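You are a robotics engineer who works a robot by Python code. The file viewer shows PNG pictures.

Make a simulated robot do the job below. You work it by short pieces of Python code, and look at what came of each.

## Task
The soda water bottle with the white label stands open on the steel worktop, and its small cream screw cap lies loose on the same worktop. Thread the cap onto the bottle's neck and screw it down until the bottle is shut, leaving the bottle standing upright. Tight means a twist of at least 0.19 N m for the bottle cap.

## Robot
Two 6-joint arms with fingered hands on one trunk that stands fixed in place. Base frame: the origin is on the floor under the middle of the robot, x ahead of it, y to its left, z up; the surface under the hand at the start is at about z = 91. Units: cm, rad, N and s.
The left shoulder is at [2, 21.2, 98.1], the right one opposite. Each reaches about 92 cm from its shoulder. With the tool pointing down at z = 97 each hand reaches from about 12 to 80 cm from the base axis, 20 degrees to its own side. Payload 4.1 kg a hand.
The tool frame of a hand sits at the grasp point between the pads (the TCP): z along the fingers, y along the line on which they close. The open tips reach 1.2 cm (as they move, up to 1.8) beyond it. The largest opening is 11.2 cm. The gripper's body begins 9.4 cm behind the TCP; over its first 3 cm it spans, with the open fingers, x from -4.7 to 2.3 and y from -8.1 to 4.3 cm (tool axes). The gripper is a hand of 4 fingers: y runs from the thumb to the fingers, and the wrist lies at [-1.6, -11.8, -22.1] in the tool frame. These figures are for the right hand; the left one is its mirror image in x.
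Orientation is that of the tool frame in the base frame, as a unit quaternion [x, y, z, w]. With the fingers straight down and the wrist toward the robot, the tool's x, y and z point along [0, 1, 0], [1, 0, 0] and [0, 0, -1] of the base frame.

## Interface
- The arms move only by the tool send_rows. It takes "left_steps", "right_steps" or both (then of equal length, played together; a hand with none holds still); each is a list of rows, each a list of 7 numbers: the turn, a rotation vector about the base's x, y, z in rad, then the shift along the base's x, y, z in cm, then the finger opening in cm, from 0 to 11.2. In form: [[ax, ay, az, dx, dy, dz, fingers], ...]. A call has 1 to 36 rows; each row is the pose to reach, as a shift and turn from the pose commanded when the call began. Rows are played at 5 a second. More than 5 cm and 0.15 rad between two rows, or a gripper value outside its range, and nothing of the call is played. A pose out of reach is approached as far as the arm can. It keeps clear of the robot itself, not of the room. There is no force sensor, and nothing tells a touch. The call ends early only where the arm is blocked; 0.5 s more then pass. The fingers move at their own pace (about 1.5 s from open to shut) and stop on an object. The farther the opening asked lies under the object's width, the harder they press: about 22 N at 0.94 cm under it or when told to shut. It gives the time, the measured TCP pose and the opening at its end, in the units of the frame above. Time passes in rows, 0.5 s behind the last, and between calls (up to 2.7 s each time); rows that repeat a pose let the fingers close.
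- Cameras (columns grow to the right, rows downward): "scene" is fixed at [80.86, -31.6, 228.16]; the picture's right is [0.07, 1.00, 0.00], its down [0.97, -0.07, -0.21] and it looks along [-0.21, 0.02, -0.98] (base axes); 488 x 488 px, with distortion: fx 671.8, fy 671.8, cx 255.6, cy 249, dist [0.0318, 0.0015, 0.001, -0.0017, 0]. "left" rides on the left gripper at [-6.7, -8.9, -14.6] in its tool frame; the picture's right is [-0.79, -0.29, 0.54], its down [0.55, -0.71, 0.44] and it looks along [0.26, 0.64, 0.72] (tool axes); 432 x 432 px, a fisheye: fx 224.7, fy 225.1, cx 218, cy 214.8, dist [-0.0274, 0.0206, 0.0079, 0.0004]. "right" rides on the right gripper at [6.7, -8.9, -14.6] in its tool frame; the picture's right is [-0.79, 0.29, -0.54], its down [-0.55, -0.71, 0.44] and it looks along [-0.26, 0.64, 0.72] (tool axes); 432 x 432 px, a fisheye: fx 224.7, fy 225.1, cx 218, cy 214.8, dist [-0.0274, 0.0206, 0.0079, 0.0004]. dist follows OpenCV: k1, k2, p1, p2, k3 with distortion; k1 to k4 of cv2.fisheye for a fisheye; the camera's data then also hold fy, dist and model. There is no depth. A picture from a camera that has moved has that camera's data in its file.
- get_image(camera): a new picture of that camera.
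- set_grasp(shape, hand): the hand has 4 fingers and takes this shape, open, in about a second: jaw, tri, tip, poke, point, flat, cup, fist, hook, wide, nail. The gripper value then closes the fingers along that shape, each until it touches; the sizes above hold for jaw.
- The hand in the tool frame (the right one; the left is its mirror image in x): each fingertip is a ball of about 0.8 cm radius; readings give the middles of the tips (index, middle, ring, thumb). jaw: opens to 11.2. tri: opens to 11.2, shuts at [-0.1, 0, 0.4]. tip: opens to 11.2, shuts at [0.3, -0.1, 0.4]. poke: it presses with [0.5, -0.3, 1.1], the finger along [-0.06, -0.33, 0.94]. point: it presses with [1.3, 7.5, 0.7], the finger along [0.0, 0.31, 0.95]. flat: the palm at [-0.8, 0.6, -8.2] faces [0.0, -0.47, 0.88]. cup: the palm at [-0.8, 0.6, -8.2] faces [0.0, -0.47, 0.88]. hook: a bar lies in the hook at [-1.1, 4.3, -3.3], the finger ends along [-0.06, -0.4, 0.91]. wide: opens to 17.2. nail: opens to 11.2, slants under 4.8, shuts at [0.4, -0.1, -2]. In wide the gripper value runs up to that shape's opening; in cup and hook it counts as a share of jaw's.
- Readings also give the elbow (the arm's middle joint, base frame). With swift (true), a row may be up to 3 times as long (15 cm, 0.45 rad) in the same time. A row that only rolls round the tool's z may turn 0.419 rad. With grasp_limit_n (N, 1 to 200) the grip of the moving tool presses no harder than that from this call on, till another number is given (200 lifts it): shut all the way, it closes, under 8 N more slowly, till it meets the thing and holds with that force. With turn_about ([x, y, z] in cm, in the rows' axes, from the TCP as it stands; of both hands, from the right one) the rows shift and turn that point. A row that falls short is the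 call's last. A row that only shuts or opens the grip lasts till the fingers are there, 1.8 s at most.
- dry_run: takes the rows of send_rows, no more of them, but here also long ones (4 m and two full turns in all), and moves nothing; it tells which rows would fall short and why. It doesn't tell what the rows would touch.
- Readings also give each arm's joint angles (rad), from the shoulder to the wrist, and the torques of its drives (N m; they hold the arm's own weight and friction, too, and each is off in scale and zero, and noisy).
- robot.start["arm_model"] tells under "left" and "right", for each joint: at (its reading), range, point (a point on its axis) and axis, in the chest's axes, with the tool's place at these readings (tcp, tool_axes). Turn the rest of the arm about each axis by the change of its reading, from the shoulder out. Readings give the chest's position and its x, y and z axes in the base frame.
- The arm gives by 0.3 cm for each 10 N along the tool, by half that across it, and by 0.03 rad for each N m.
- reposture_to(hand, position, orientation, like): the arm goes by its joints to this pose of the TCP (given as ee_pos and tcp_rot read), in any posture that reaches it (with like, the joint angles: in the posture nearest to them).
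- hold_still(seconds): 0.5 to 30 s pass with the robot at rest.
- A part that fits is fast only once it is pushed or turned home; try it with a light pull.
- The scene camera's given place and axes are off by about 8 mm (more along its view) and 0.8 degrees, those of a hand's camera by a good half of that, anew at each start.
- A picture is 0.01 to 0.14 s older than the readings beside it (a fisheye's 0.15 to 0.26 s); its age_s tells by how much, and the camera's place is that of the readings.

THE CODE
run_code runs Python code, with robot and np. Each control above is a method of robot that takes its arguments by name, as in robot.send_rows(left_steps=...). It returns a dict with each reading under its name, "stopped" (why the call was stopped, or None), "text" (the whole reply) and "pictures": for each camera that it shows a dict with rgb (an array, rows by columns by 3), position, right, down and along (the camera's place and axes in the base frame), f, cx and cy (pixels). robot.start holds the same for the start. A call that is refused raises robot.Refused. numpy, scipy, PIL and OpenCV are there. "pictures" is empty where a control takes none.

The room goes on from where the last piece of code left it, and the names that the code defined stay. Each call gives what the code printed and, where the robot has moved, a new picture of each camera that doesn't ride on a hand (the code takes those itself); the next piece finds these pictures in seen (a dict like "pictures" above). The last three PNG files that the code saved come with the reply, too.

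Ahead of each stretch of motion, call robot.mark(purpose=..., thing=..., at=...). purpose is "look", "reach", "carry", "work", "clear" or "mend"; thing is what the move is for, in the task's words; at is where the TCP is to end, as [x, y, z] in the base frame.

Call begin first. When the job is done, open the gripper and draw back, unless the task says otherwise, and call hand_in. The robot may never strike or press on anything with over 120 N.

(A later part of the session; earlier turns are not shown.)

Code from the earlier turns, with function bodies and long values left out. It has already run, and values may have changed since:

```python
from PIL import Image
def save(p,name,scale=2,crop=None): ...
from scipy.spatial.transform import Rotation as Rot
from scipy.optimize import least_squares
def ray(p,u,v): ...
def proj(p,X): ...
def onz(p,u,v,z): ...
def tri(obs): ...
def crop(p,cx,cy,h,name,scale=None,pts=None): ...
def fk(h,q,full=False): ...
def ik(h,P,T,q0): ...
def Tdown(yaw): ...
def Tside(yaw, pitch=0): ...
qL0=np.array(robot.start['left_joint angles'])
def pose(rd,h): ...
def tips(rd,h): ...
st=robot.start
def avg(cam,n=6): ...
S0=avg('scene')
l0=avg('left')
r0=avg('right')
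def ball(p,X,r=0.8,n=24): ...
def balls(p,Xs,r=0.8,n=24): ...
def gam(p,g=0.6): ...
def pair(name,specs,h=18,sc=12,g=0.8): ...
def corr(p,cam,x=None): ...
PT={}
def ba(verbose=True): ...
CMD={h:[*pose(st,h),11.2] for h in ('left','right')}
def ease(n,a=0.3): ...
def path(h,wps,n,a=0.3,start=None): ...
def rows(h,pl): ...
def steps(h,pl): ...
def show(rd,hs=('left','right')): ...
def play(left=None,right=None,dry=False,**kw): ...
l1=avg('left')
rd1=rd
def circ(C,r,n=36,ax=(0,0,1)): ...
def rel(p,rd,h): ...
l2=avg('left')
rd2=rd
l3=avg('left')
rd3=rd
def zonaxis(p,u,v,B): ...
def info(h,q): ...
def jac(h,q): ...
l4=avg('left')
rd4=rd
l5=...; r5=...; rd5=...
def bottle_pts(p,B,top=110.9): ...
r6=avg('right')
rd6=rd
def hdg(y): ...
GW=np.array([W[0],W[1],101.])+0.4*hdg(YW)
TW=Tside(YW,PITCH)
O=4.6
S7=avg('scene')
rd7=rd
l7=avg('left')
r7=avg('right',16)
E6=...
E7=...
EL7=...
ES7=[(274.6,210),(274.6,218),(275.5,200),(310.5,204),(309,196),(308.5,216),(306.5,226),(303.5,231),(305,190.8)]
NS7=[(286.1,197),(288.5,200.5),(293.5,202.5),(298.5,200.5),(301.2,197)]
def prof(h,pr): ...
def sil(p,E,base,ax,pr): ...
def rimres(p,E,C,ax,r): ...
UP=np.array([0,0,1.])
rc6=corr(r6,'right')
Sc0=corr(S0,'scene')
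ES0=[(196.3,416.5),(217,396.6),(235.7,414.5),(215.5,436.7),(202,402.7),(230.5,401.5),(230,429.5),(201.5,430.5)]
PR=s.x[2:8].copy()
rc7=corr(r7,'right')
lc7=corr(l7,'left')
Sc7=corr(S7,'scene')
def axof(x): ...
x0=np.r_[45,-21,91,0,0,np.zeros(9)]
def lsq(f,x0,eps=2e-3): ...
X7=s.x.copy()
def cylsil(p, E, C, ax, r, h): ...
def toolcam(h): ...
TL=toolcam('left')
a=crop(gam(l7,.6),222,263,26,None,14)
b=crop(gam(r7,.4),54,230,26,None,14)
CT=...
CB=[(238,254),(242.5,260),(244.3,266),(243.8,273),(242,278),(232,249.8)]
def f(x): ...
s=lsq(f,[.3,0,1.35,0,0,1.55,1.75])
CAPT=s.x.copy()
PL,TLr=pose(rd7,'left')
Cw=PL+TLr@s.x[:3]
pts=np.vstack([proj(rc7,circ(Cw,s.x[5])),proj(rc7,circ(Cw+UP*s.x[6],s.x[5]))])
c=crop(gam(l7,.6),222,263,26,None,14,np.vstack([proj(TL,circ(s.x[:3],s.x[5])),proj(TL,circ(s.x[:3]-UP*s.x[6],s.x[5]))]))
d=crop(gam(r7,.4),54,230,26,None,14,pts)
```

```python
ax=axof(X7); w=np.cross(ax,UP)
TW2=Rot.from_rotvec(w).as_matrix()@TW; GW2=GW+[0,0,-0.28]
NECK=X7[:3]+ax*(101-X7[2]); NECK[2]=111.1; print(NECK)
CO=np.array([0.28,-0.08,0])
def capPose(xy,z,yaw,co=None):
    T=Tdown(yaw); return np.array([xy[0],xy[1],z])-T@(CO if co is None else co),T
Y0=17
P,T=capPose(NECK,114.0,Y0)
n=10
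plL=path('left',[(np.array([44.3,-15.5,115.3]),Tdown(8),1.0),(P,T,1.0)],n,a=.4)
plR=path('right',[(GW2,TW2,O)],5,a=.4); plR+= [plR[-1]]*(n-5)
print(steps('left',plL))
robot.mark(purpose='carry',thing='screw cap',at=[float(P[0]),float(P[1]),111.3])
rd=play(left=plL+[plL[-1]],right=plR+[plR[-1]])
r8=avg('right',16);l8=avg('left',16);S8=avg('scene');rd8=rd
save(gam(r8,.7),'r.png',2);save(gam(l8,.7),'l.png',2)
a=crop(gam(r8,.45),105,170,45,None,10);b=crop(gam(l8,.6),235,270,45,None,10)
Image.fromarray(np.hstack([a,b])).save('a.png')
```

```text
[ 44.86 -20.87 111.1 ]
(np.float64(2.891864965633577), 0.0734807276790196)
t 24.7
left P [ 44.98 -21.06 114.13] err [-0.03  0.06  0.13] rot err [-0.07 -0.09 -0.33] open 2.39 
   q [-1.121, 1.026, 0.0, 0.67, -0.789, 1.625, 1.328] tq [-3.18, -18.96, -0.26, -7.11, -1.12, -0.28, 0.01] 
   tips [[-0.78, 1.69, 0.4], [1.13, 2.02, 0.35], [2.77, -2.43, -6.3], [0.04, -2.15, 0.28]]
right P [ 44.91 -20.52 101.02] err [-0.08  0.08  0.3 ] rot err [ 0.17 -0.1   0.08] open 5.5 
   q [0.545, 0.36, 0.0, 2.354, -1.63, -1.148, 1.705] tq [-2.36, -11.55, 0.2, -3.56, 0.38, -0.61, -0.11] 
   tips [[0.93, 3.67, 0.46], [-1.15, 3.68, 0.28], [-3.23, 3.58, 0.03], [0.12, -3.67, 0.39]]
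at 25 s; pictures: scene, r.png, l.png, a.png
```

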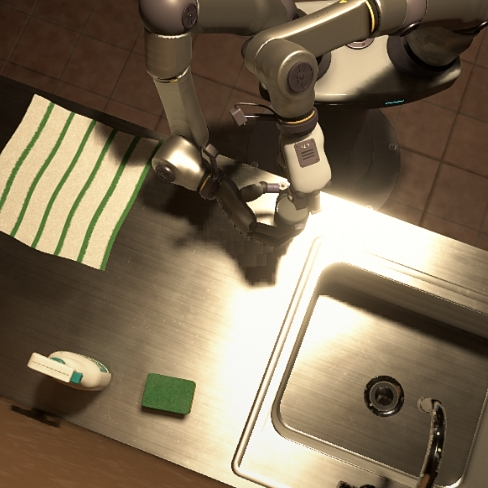

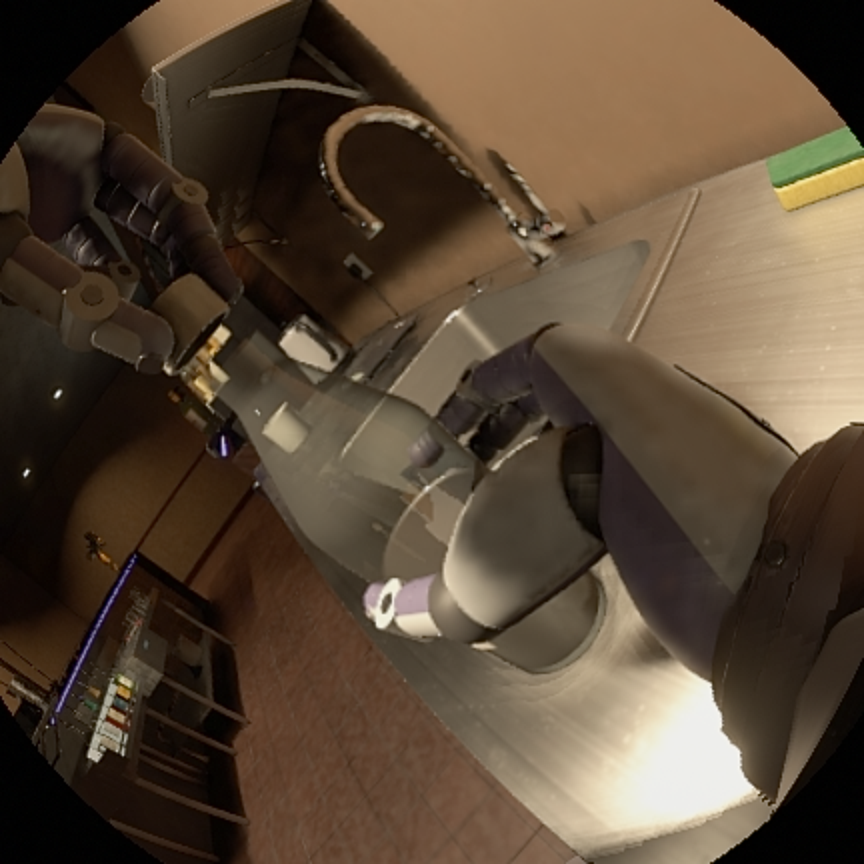

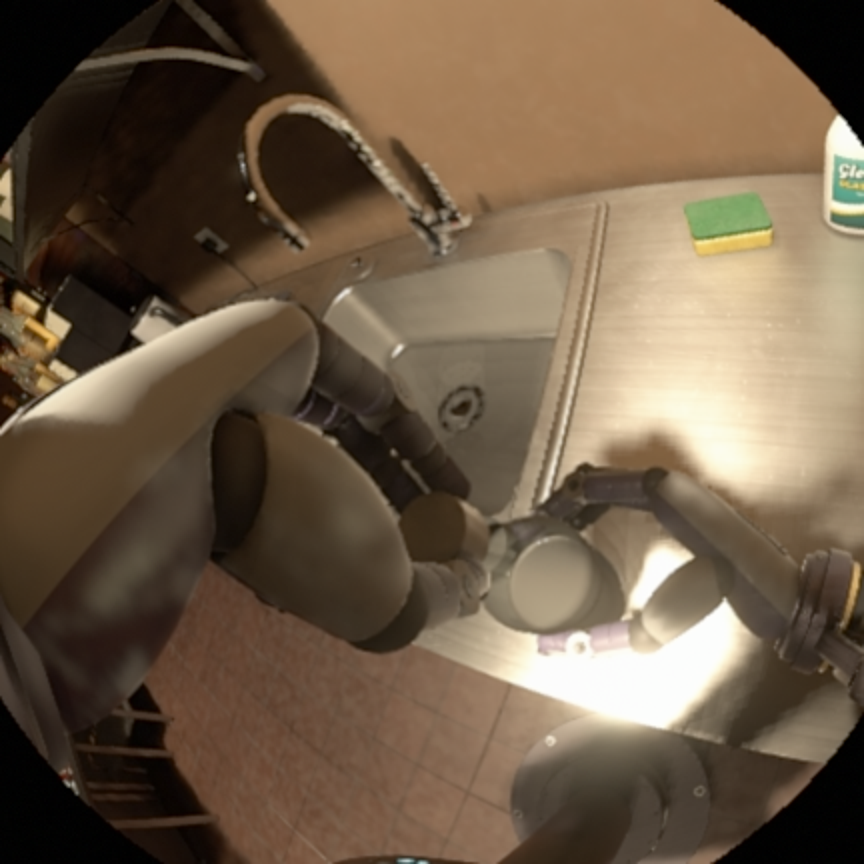

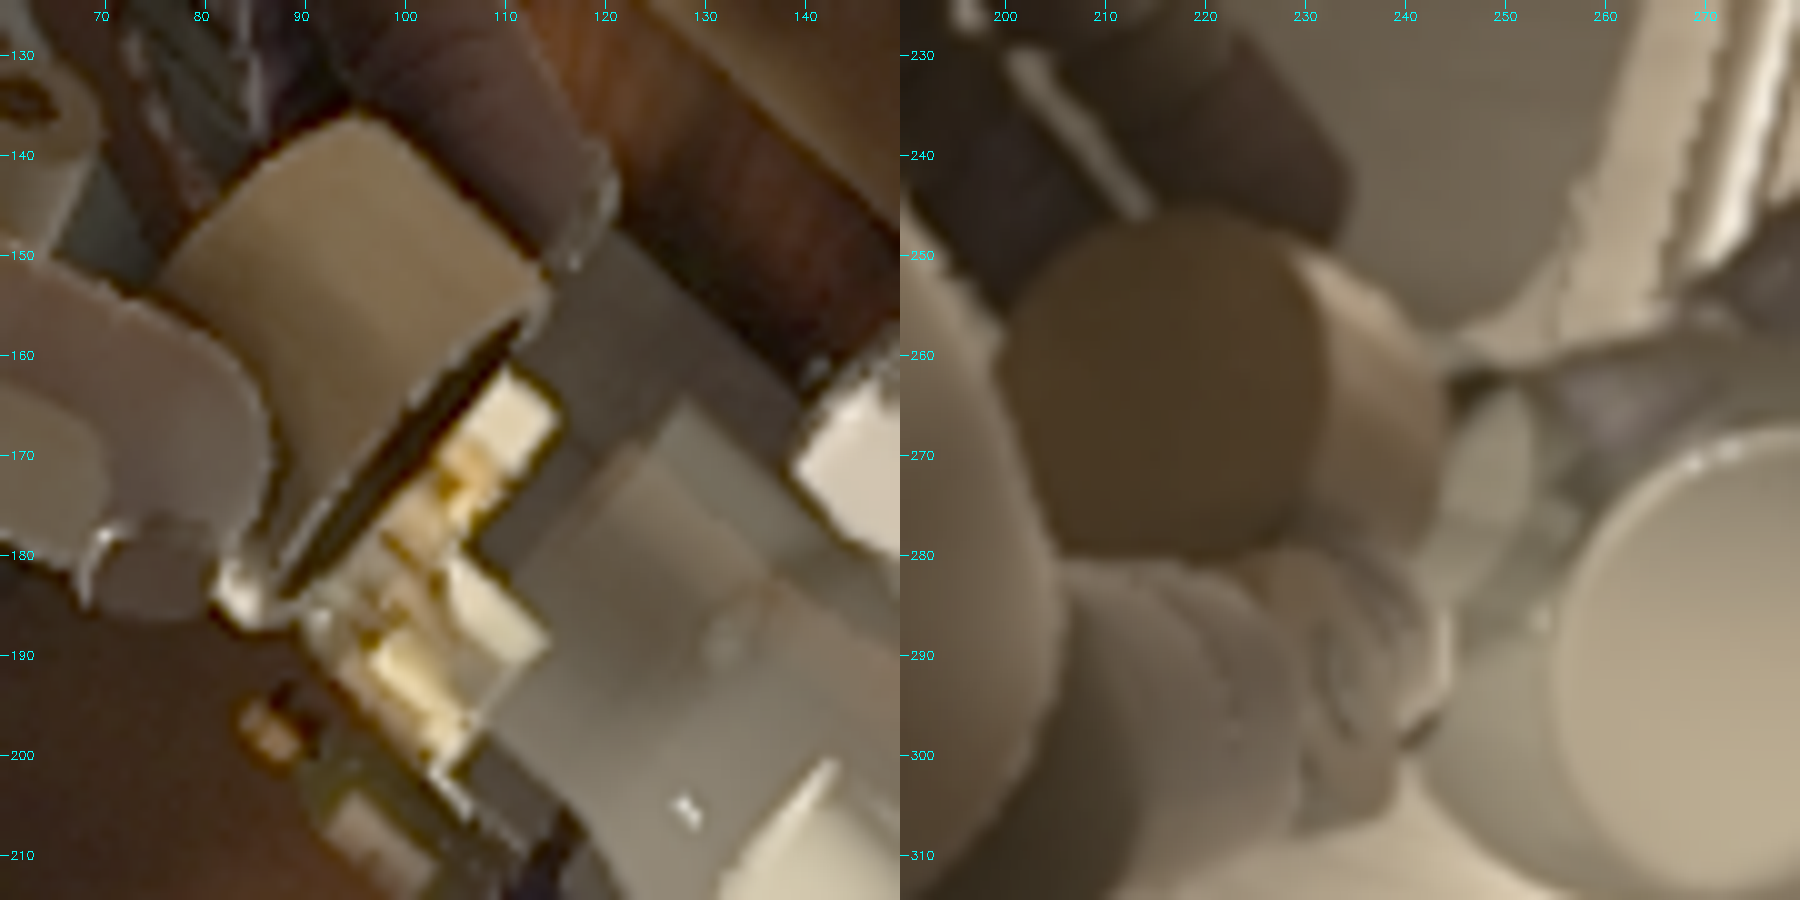

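```python
rc8=corr(r8,'right');lc8=corr(l8,'left')
PL,TLr=pose(rd8,'left'); Cw=PL+TLr@CAPT[:3]; print(Cw)
def stretch(p,lo,hi,g=1.):
    q=dict(p); q['rgb']=255*np.clip((np.asarray(p['rgb'],float)-lo)/(hi-lo),0,1)**g; return q
crop(stretch(r8,0,120,.6),108,172,42,'a.png',16)
crop(stretch(l8,20,190,.8),248,275,26,'b.png',22)
def model(p,C,N,r=1.6,h=1.85): return np.vstack([proj(p,circ(C,r)),proj(p,circ(C+UP*h,r)),proj(p,circ(N,1.35)),proj(p,circ(N-UP*1.6,1.37))])
a=crop(stretch(r8,0,120,.6),108,172,42,None,9,model(rc8,Cw,NECK));b=crop(stretch(l8,20,190,.8),238,272,42,None,9,model(lc8,Cw,NECK))
Image.fromarray(np.hstack([a,b])).save('c.png')
```

```text
[ 44.83 -20.82 112.78]
at 25 s; pictures: a.png, b.png, c.png
```

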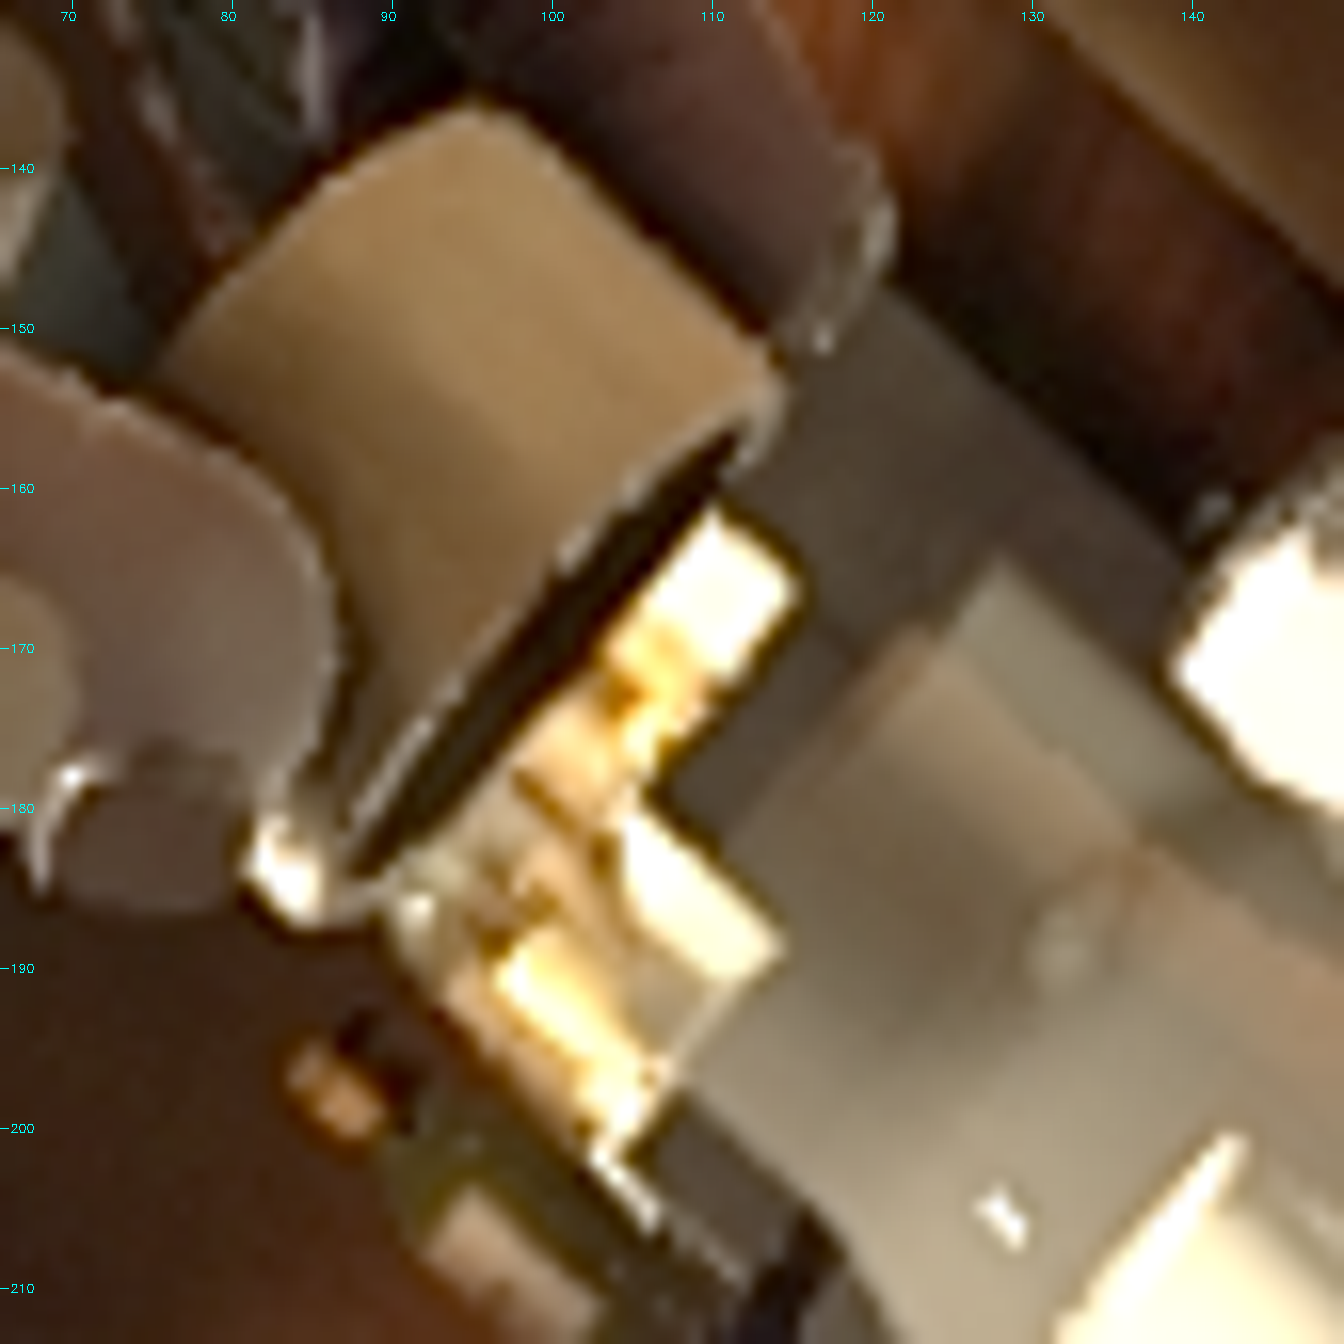

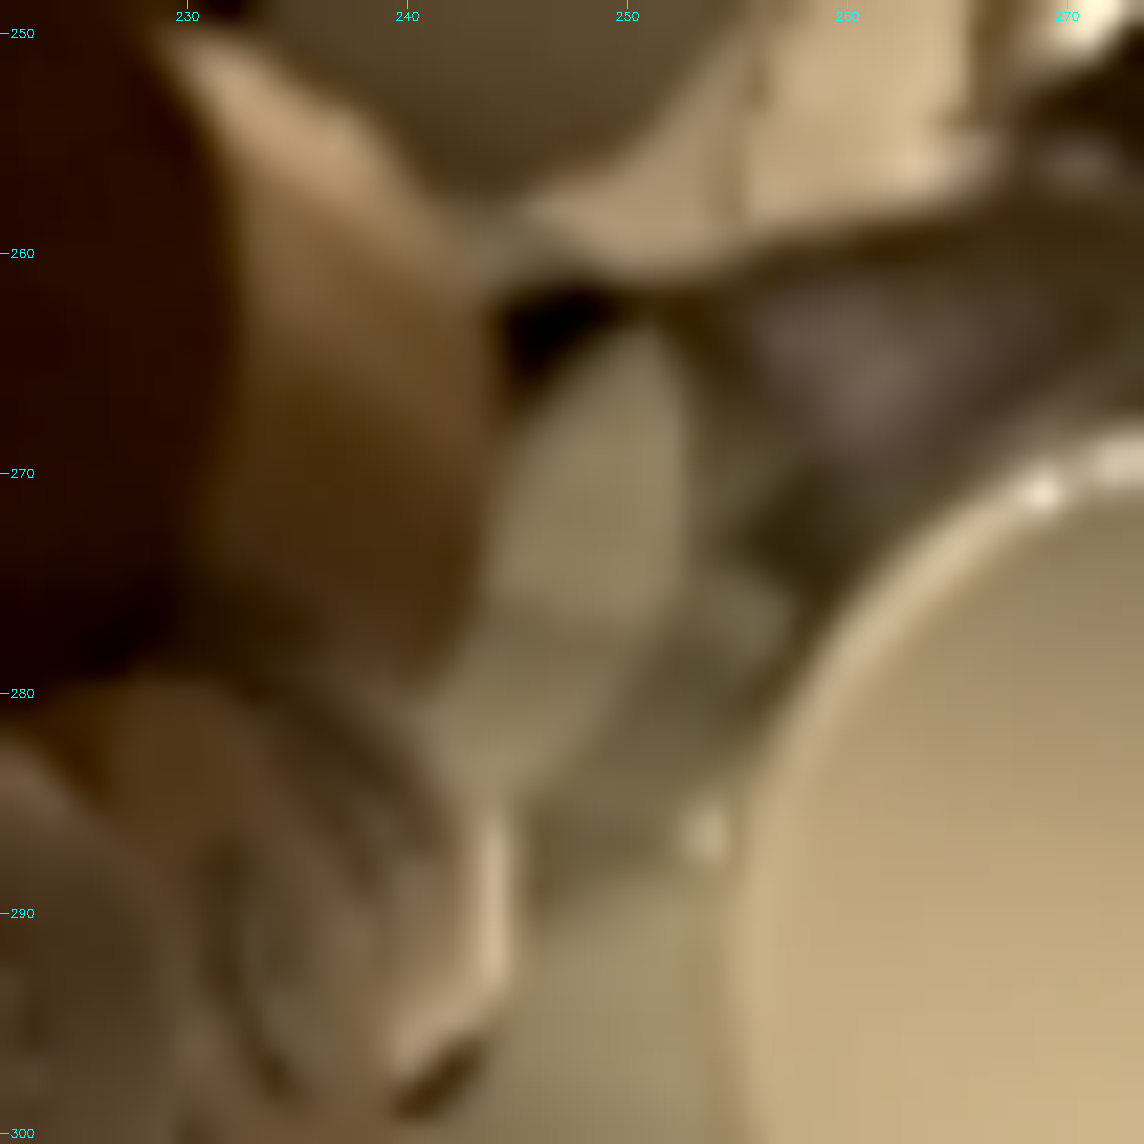

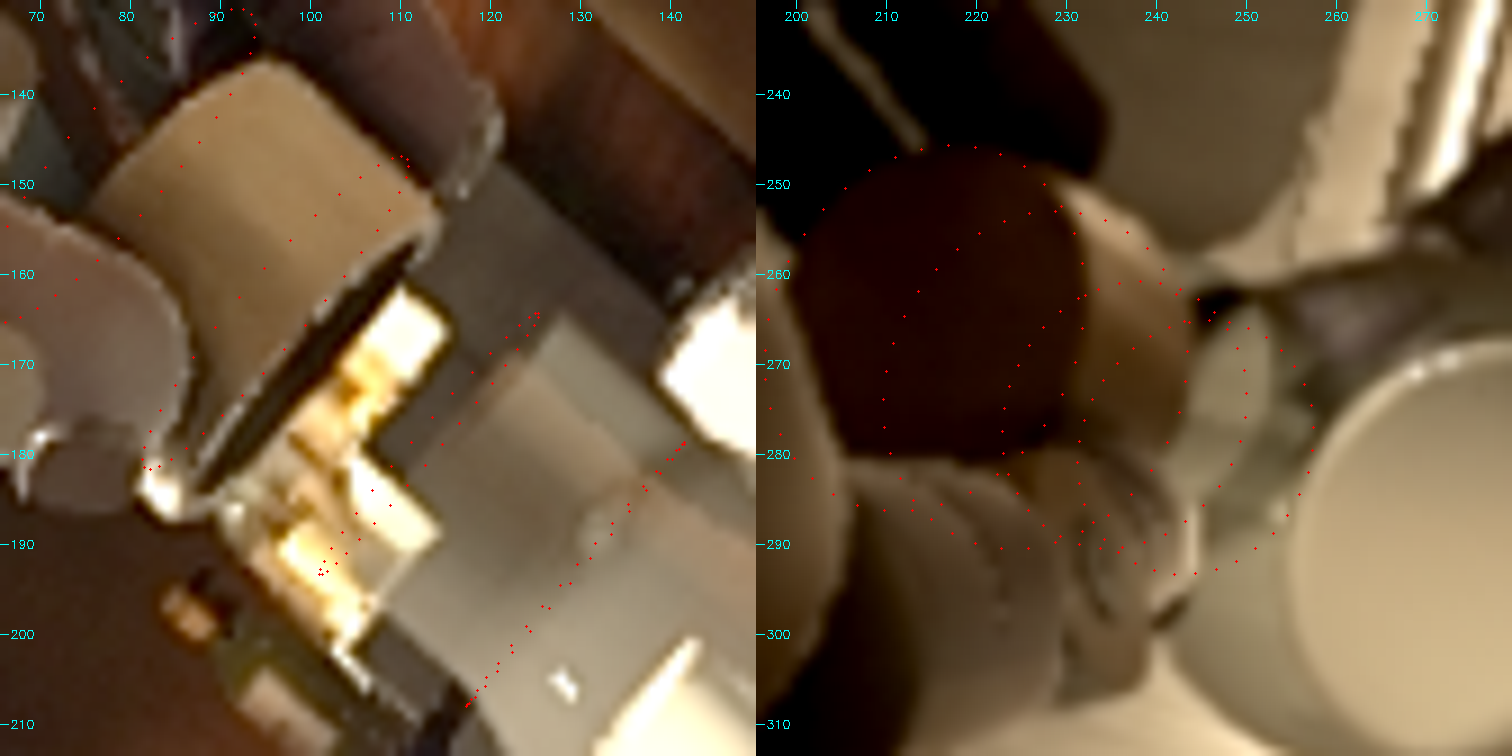

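```python
crop(gam(l8,.8),275,285,42,'a.png',15)
crop(gam(r8,.5),165,235,70,'b.png',10)
a=crop(gam(r8,.7),270,310,45,None,9);b=crop(gam(S8,.6),296,210,27,None,15)
Image.fromarray(np.hstack([a,b])).save('c.png')
```

```text
at 25 s; pictures: a.png, b.png, c.png
```

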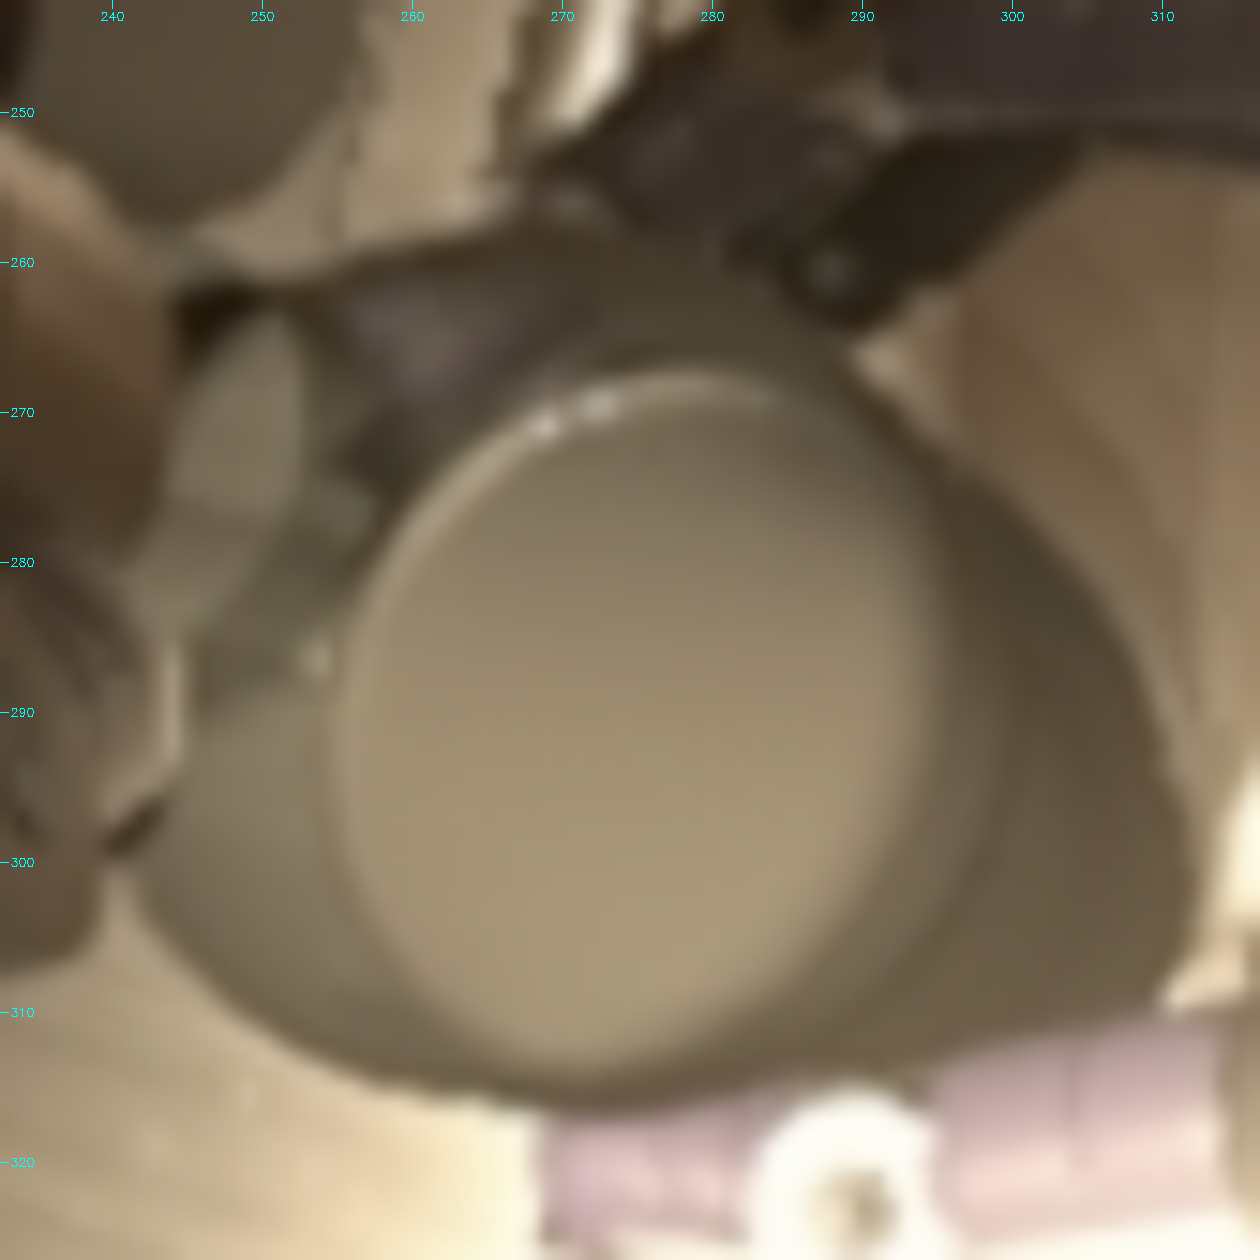

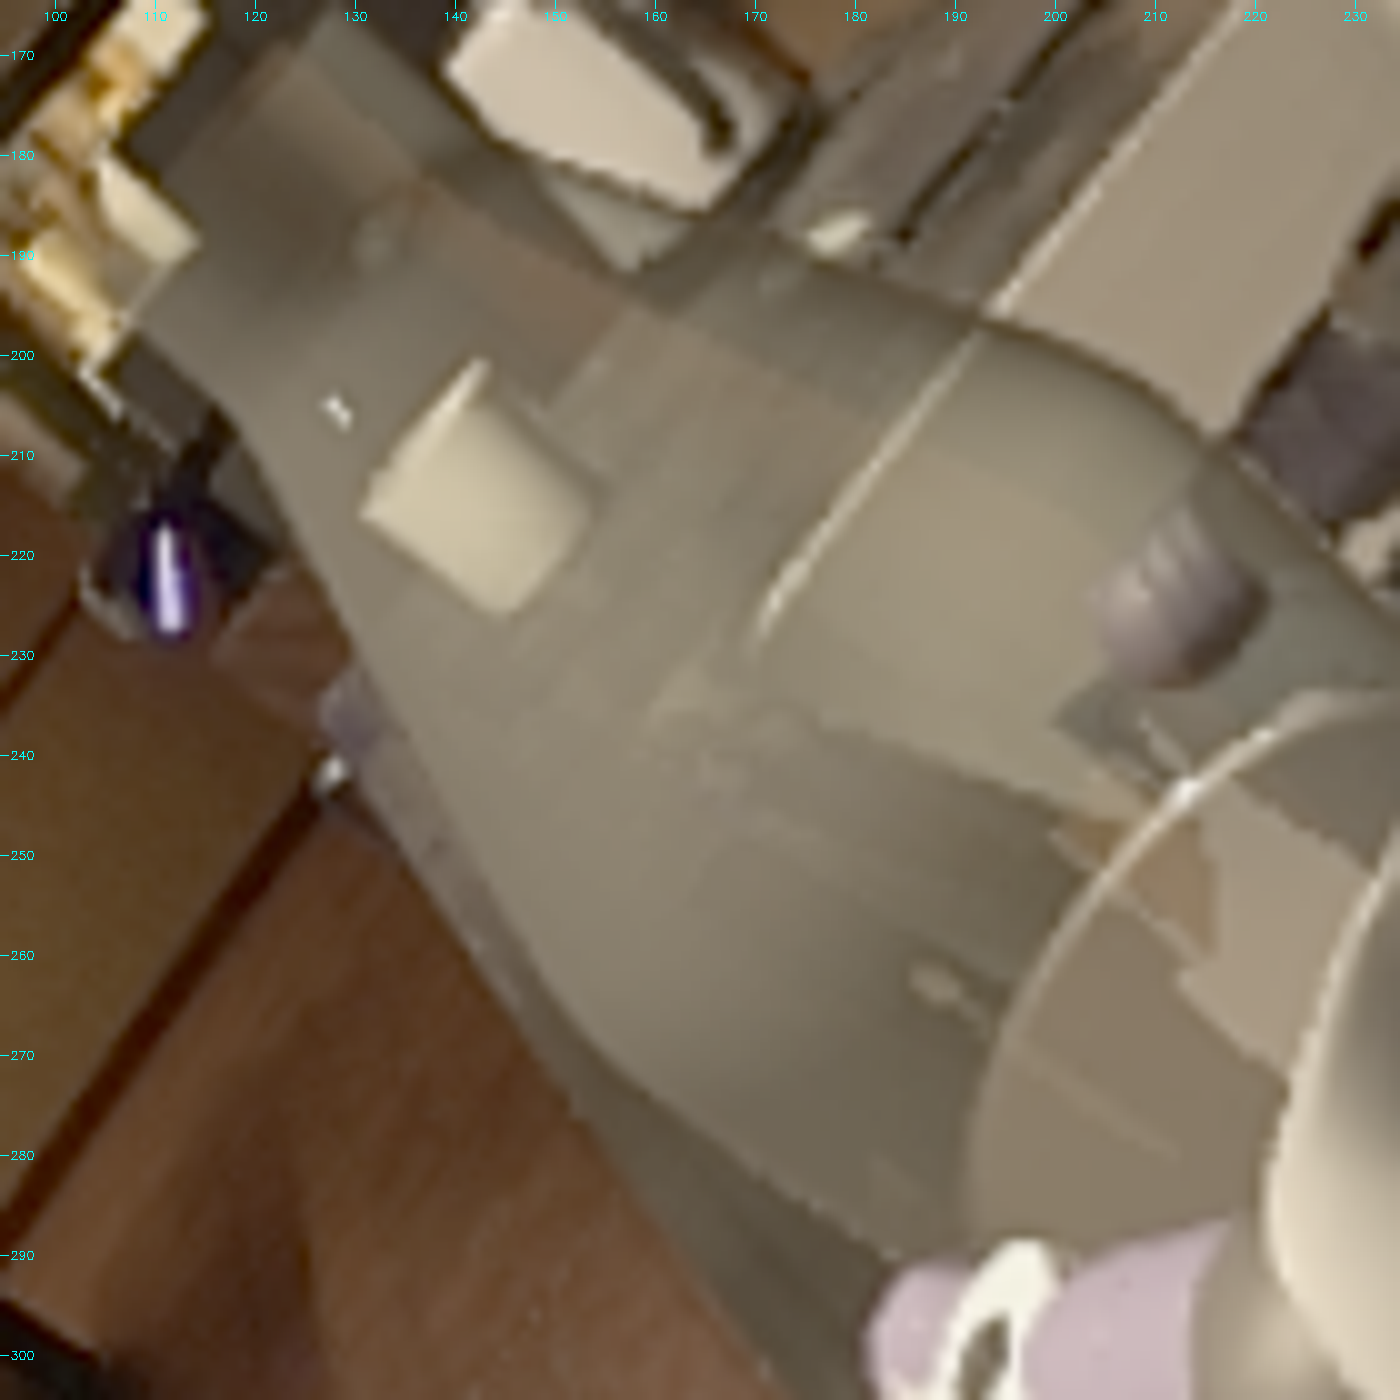

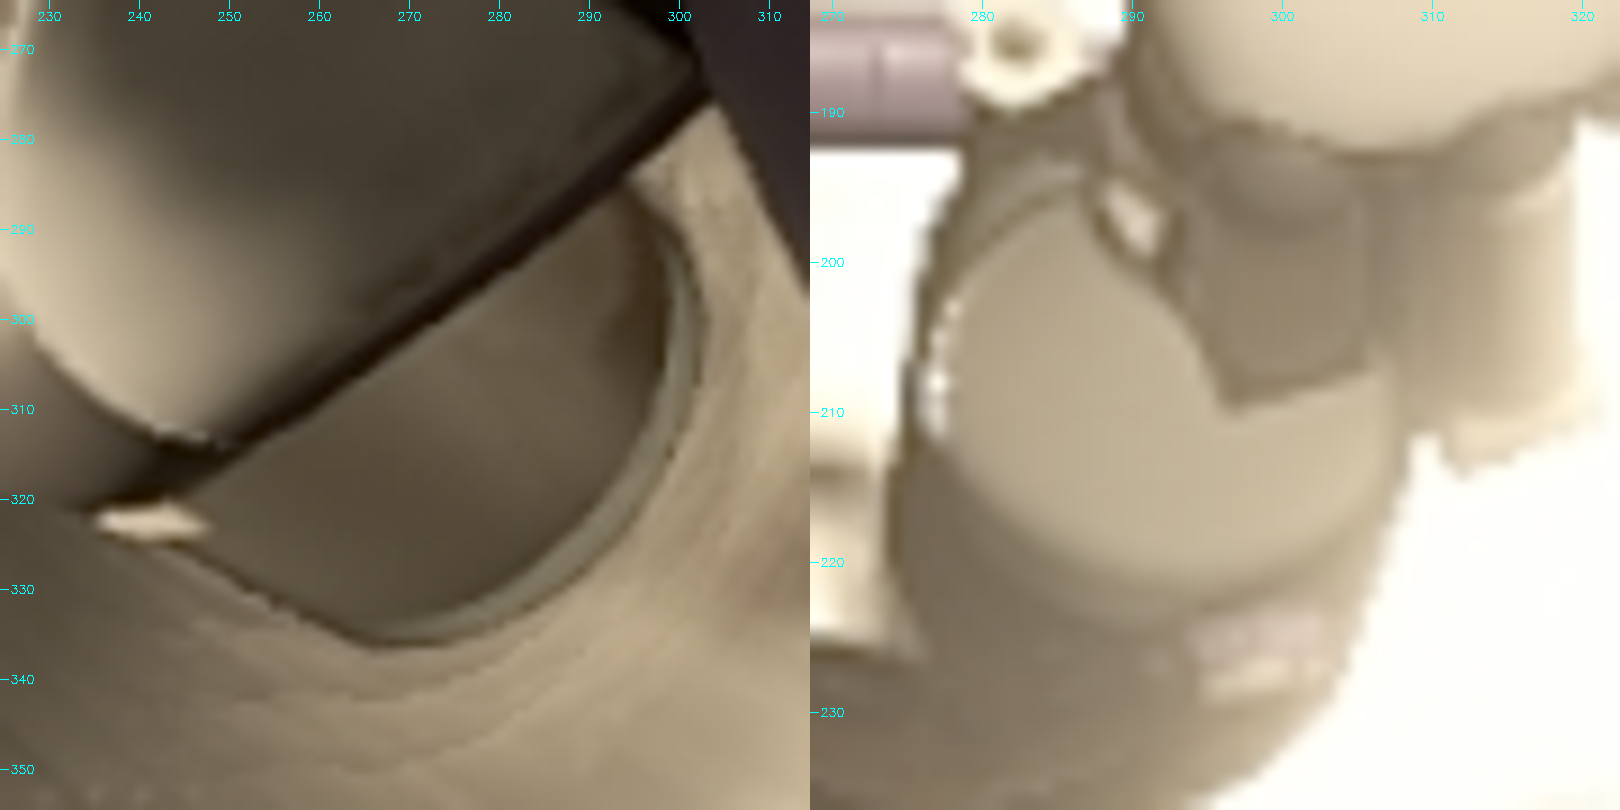

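```python
E8=[(128,164.3),(134,169.7),(140,175.3),(150,181.3),(165,186.1),(180,191.1),(200,197.6),(208,201.9),(216,208.8),(230,222.3),(110,199.2),(116,204.8),(120,210.8),(128,224.8),(137,241),(146,257),(152,267.2),(158,273.4),(170,281.8),(183,290.2),(250,329),(260,334.6),(269,336.9),(282,333.9),(294,323.8),(301.2,311),(303,299),(300.2,289)]
RN8=[(122,169.8),(114,177.5),(108,185.5)]
RC8=[(96,135.6),(91,137),(85,141.5),(78,148.5),(100,138.8),(106,144.7),(112,150.3),(114.6,154),(112.5,158.5),(88,186.6),(85.3,187)]
RB8=[(110,155.2),(104.5,160),(100,164.2),(93.5,171.6),(88.5,178.5)] # near bottom edge of the cap
EL8=[(242,303),(246,307.7),(251,312),(258,315.3),(266,316.7),(274,316.9),(283,315),(292,313.8),(311,307),(312.6,301),(311.3,294),(307.5,285),(301,277),(294,271.5),(289.5,266.3),(256,259.9),(263,257.9)]
NL8=[(246,258.4),(249.3,260.7),(251.4,263.5),(252.7,268),(252.7,273),(251.1,278),(248,282.5),(245.5,284.6)]
CT8=[(205,249.7),(211,246.0),(218,244.9),(225,246.8),(229.8,251),(232,258),(231.9,266),(229.6,274),(200.8,255.5)]
CB8=[(238,254),(242.3,260),(244.4,266),(243.8,273),(242,278),(232,250)]
def nud(p,x):
    q=dict(p); q['position']=p['position']+x[:3]; R=Rot.from_rotvec(x[3:6]).as_matrix()
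    for k in ('right','down','along'): q[k]=R@p[k]
    return q
def uv(a,b): v=np.array([a,b,1.]); return v/np.linalg.norm(v)
def f(x):
    N=x[:3];ab=uv(x[3],x[4]);C=x[5:8];ac=uv(x[8],x[9]);r,h=x[10],x[11]
    pr=nud(rc8,x[12:18]);pl=nud(lc8,x[18:24]); b=N-ab*PR[4]
    return np.r_[sil(pr,E8,b,ab,PR),rimres(pr,RN8,N,ab,1.35),cylsil(pr,RC8,C,ac,r,h),rimres(pr,RB8,C,ac,r),
      sil(pl,EL8,b,ab,PR)*.7,rimres(pl,NL8,N,ab,1.35),rimres(pl,CT8,C+ac*h,ac,r-.04),cylsil(pl,CB8,C,ac,r,h),
      x[12:15]/.3,x[15:18]/.007,x[18:21]/.3,x[21:24]/.007,x[8:10]/.04]
x0=np.r_[NECK,0,0,Cw,0,0,1.6,1.85,np.zeros(12)]
s=lsq(f,x0,1e-3); x=s.x; cov=np.linalg.inv(s.jac.T@s.jac)
print('N',x[:3],'tilt',np.degrees(x[3:5]),'C',x[5:8],'tilt',np.degrees(x[8:10]),'r,h',x[10:12],'\n nuis',x[12:15],np.degrees(x[15:18]),x[18:21],np.degrees(x[21:24]));print(s.fun)
D=np.zeros((3,24));D[:,:3]=-np.eye(3);D[:,5:8]=np.eye(3);print('C-N',D@x,'sd(px=1)',np.sqrt(np.diag(D@cov@D.T)))
X8=x.copy()
def model2(p,x):
    N=x[:3];ab=uv(x[3],x[4]);C=x[5:8];ac=uv(x[8],x[9]);r,h=x[10],x[11]
    return np.vstack([proj(p,circ(C,r,36,ac)),proj(p,circ(C+ac*h,r,36,ac)),proj(p,circ(N,1.35,36,ab)),proj(p,circ(N-ab*1.6,1.37,36,ab))])
a=crop(stretch(r8,0,120,.6),108,172,42,None,9,model2(nud(rc8,x[12:18]),x));b=crop(stretch(l8,20,190,.8),238,272,42,None,9,model2(nud(lc8,x[18:24]),x))
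Image.fromarray(np.hstack([a,b])).save('c.png')
```

```text
N [ 44.9  -21.14 111.26] tilt [-0.43 -0.91] C [ 44.88 -20.65 112.47] tilt [ 0.05 -0.  ] r,h [1.66 1.91] 
 nuis [ 0.03 -0.08  0.12] [ 0.02 -0.13 -0.07] [-0.03  0.08 -0.12] [0.12 0.1  0.13]
[ 0.23  0.32  0.04 -0.61 -0.23 -0.09  0.62  0.26 -0.47 -0.81 -0.45 -0.4
  0.16 -0.29 -0.54 -0.36  0.55  0.65  0.29  0.08 -0.54 -0.23  0.04  0.35
  0.01 -0.09 -0.04  0.08  0.44 -0.84 -0.17 -0.1   0.09  0.03  0.02  0.02
 -0.18 -0.2  -0.05  0.2   0.17 -0.46  0.42 -0.35 -0.11  0.31  0.31  0.18
  0.26  0.64  0.91  0.9   0.42 -1.5  -2.7   1.    0.6  -0.47 -0.49  0.27
 -0.32  0.13 -0.8  -0.59  0.31  0.34  0.31  0.02 -0.1  -0.19 -0.23 -0.3
  0.34  0.14 -0.27 -0.17  0.25 -0.17 -0.11  0.57 -0.15  0.24 -0.3   0.02
 -0.09 -0.1   0.38  0.11 -0.25  0.41  0.06 -0.33 -0.16 -0.11  0.26 -0.41
  0.31  0.25  0.33  0.02 -0.  ]
C-N [-0.02  0.5   1.21] sd(px=1) [0.05 0.07 0.05]
at 25 s; pictures: c.png
```

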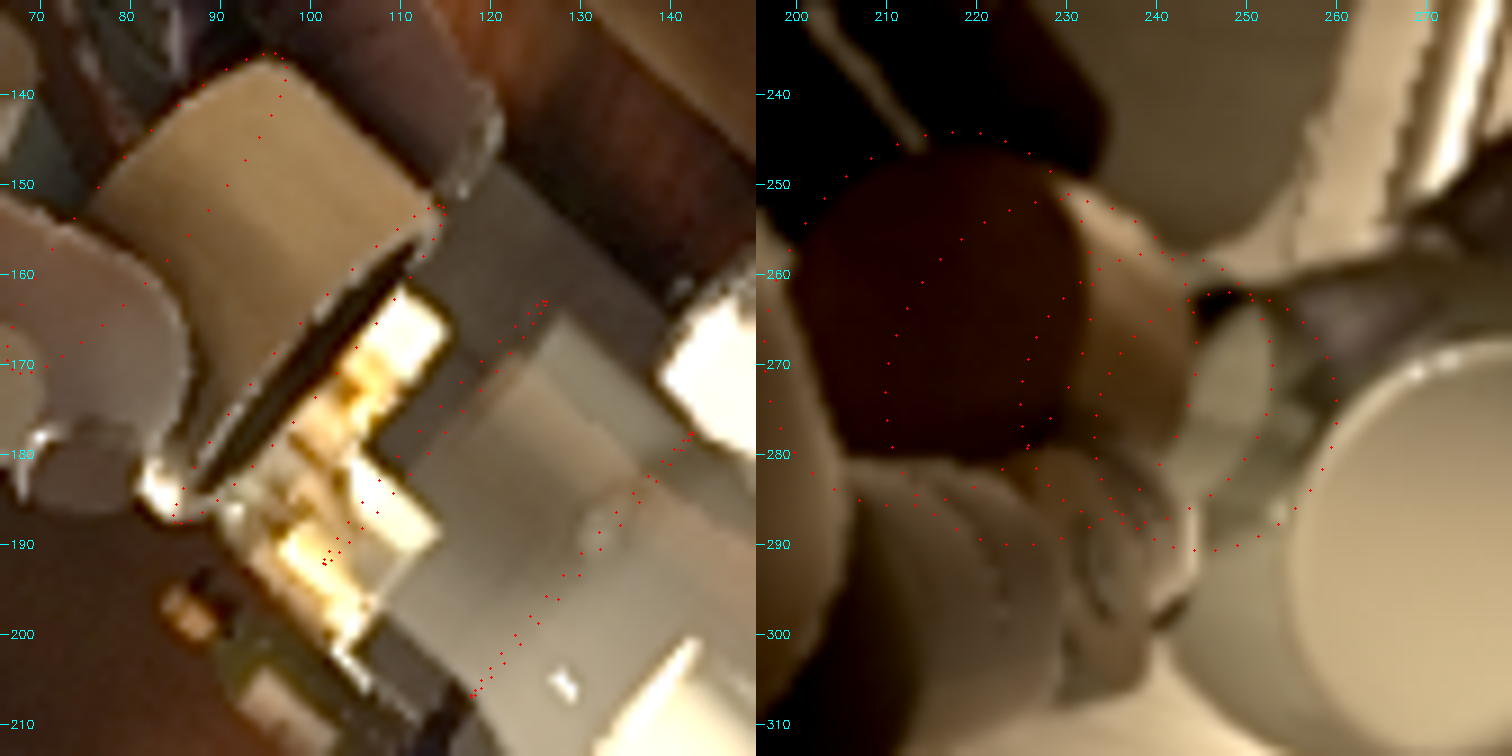

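```python
def f(x):
    N=x[:3];ab=uv(x[3],x[4]);C=x[5:8];ac=uv(x[8],x[9]);r,h=x[10],x[11]
    pr=nud(rc8,x[12:18]);pl=nud(lc8,x[18:24]); P2=PR.copy();P2[4]=x[24]; b=N-ab*x[24]
    return np.r_[sil(pr,E8,b,ab,P2),2*sil(pr,RN8[:2]+[(126.5,165.3)],b,ab,P2),cylsil(pr,RC8,C,ac,r,h),rimres(pr,RB8,C,ac,r),
      sil(pl,EL8,b,ab,P2)*.5,rimres(pl,NL8,N,ab,1.35),rimres(pl,CT8,C+ac*h,ac,r-.04),cylsil(pl,CB8,C,ac,r,h),
      x[12:15]/.3,x[15:18]/.007,x[18:21]/.3,x[21:24]/.007,x[8:10]/.04,(x[24]-20)/.2]
s=lsq(f,np.r_[X8,20],1e-3); x=s.x; cov=np.linalg.inv(s.jac.T@s.jac)
print('N',x[:3],'tilt',np.degrees(x[3:5]),'C',x[5:8],'tilt',np.degrees(x[8:10]),'r,h',x[10:12],x[24],'\n nuis',x[12:15],np.degrees(x[15:18]),x[18:21],np.degrees(x[21:24]));print(s.fun)
D=np.zeros((3,25));D[:,:3]=-np.eye(3);D[:,5:8]=np.eye(3);print('C-N',D@x,'sd(px=1)',np.sqrt(np.diag(D@cov@D.T)))
X8=x.copy()
a=crop(stretch(r8,0,120,.6),108,172,42,None,9,model2(nud(rc8,x[12:18]),x));b=crop(stretch(l8,20,190,.8),238,272,42,None,9,model2(nud(lc8,x[18:24]),x))
Image.fromarray(np.hstack([a,b])).save('c.png')
print(rel(l8,rd8,'left')[0],rel(r8,rd8,'right')[0],fk('left',np.array(rd8['left_joint angles']))[0],CMD['left'][0])
```

```text
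N [ 44.96 -21.07 111.06] tilt [-0.16 -0.66] C [ 44.9  -20.61 112.41] tilt [ 0.16 -0.16] r,h [1.67 1.92] 19.89556241521917 
 nuis [ 0.05 -0.07  0.09] [-0.06 -0.02 -0.08] [-0.04  0.07 -0.09] [0.11 0.14 0.1 ]
[ 0.24  0.33  0.08 -0.46 -0.07  0.08  0.79  0.41 -0.33 -0.68 -0.31 -0.25
  0.37 -0.08 -0.35 -0.2   0.68  0.76  0.37  0.14 -0.64 -0.35 -0.08  0.22
 -0.1  -0.09 -0.05  0.14 -0.68  0.96 -0.54 -0.08  0.08  0.01 -0.02  0.08
 -0.11 -0.1  -0.02  0.24  0.18 -0.58 -0.32 -0.24  0.13  0.27  0.29  0.19
  0.26  0.56  0.77  0.75  0.37 -1.05 -1.95  0.66  0.38 -0.37 -0.35  0.22
 -0.18  0.16 -0.61 -0.43  0.35  0.32  0.29 -0.04 -0.09 -0.17 -0.14 -0.18
  0.33  0.11 -0.29 -0.23  0.18 -0.22 -0.11  0.56 -0.19  0.26 -0.27  0.06
 -0.05 -0.07  0.37  0.15 -0.22  0.31 -0.14 -0.05 -0.19 -0.14  0.23 -0.31
  0.27  0.36  0.26  0.07 -0.07 -0.52]
C-N [-0.06  0.47  1.35] sd(px=1) [0.06 0.08 0.05]
[ -6.72  -8.68 -14.49] [  6.69  -8.83 -14.66] [ 44.98 -21.1  114.01] [ 45.01 -21.12 114.  ]
at 25 s; pictures: c.png
```

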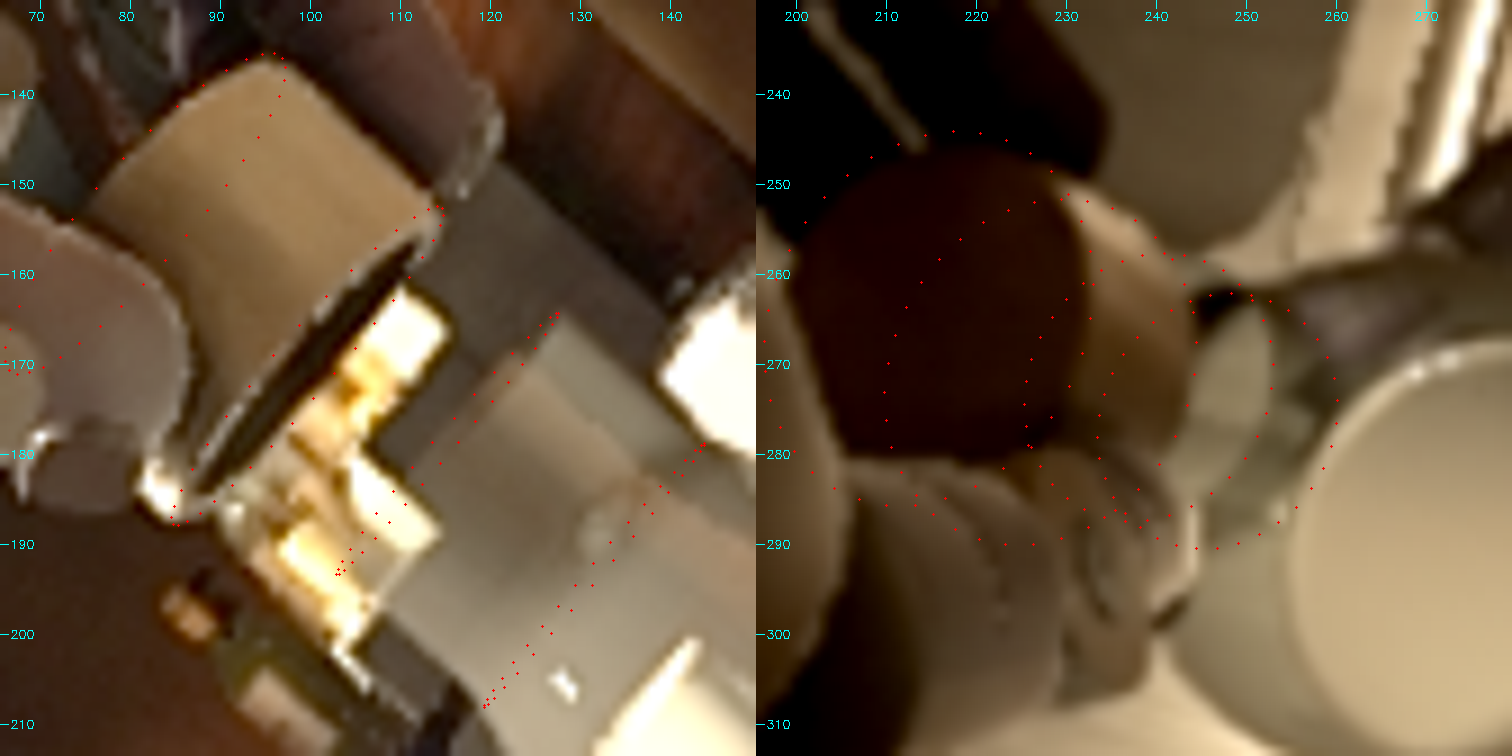

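```python
P,T,o=CMD['left']
P2=P+[0.06,-0.47,-1.05]
pl=path('left',[(P2,T,o)],3,a=.5)
rd=play(left=pl+[pl[-1]])
r9=avg('right',16);l9=avg('left',16);rd9=rd
rc9=corr(r9,'right');lc9=corr(l9,'left')
x=X8.copy(); x[5:8]+=P2-P
crop(stretch(r9,0,120,.6),113,177,38,'a.png',16,model2(nud(rc8,X8[12:18]),x))
lp=nud(lc8,X8[18:24]); lp['position']=lp['position']+(P2-P)
a=crop(stretch(l9,20,190,.8),240,272,26,None,16,model2(lp,x));b=crop(stretch(l9,20,190,.8),240,272,26,None,16)
Image.fromarray(np.hstack([a,b])).save('b.png')
print(l9['position']-l8['position'],r9['position']-r8['position'])
```

```text
t 25.8
left P [ 45.15 -21.54 112.99] err [0.08 0.05 0.04] rot err [-0.07 -0.09 -0.33] open 2.39 
   q [-1.121, 1.028, 0.0, 0.705, -0.787, 1.597, 1.353] tq [-3.3, -18.95, -0.26, -7.78, -1.11, -0.19, 0.0] 
   tips [[-0.78, 1.69, 0.4], [1.13, 2.02, 0.35], [2.77, -2.43, -6.3], [0.04, -2.15, 0.28]]
[ 0.08 -0.52 -1.02] [0.01 0.   0.03]
at 26 s; pictures: scene, a.png, b.png
```

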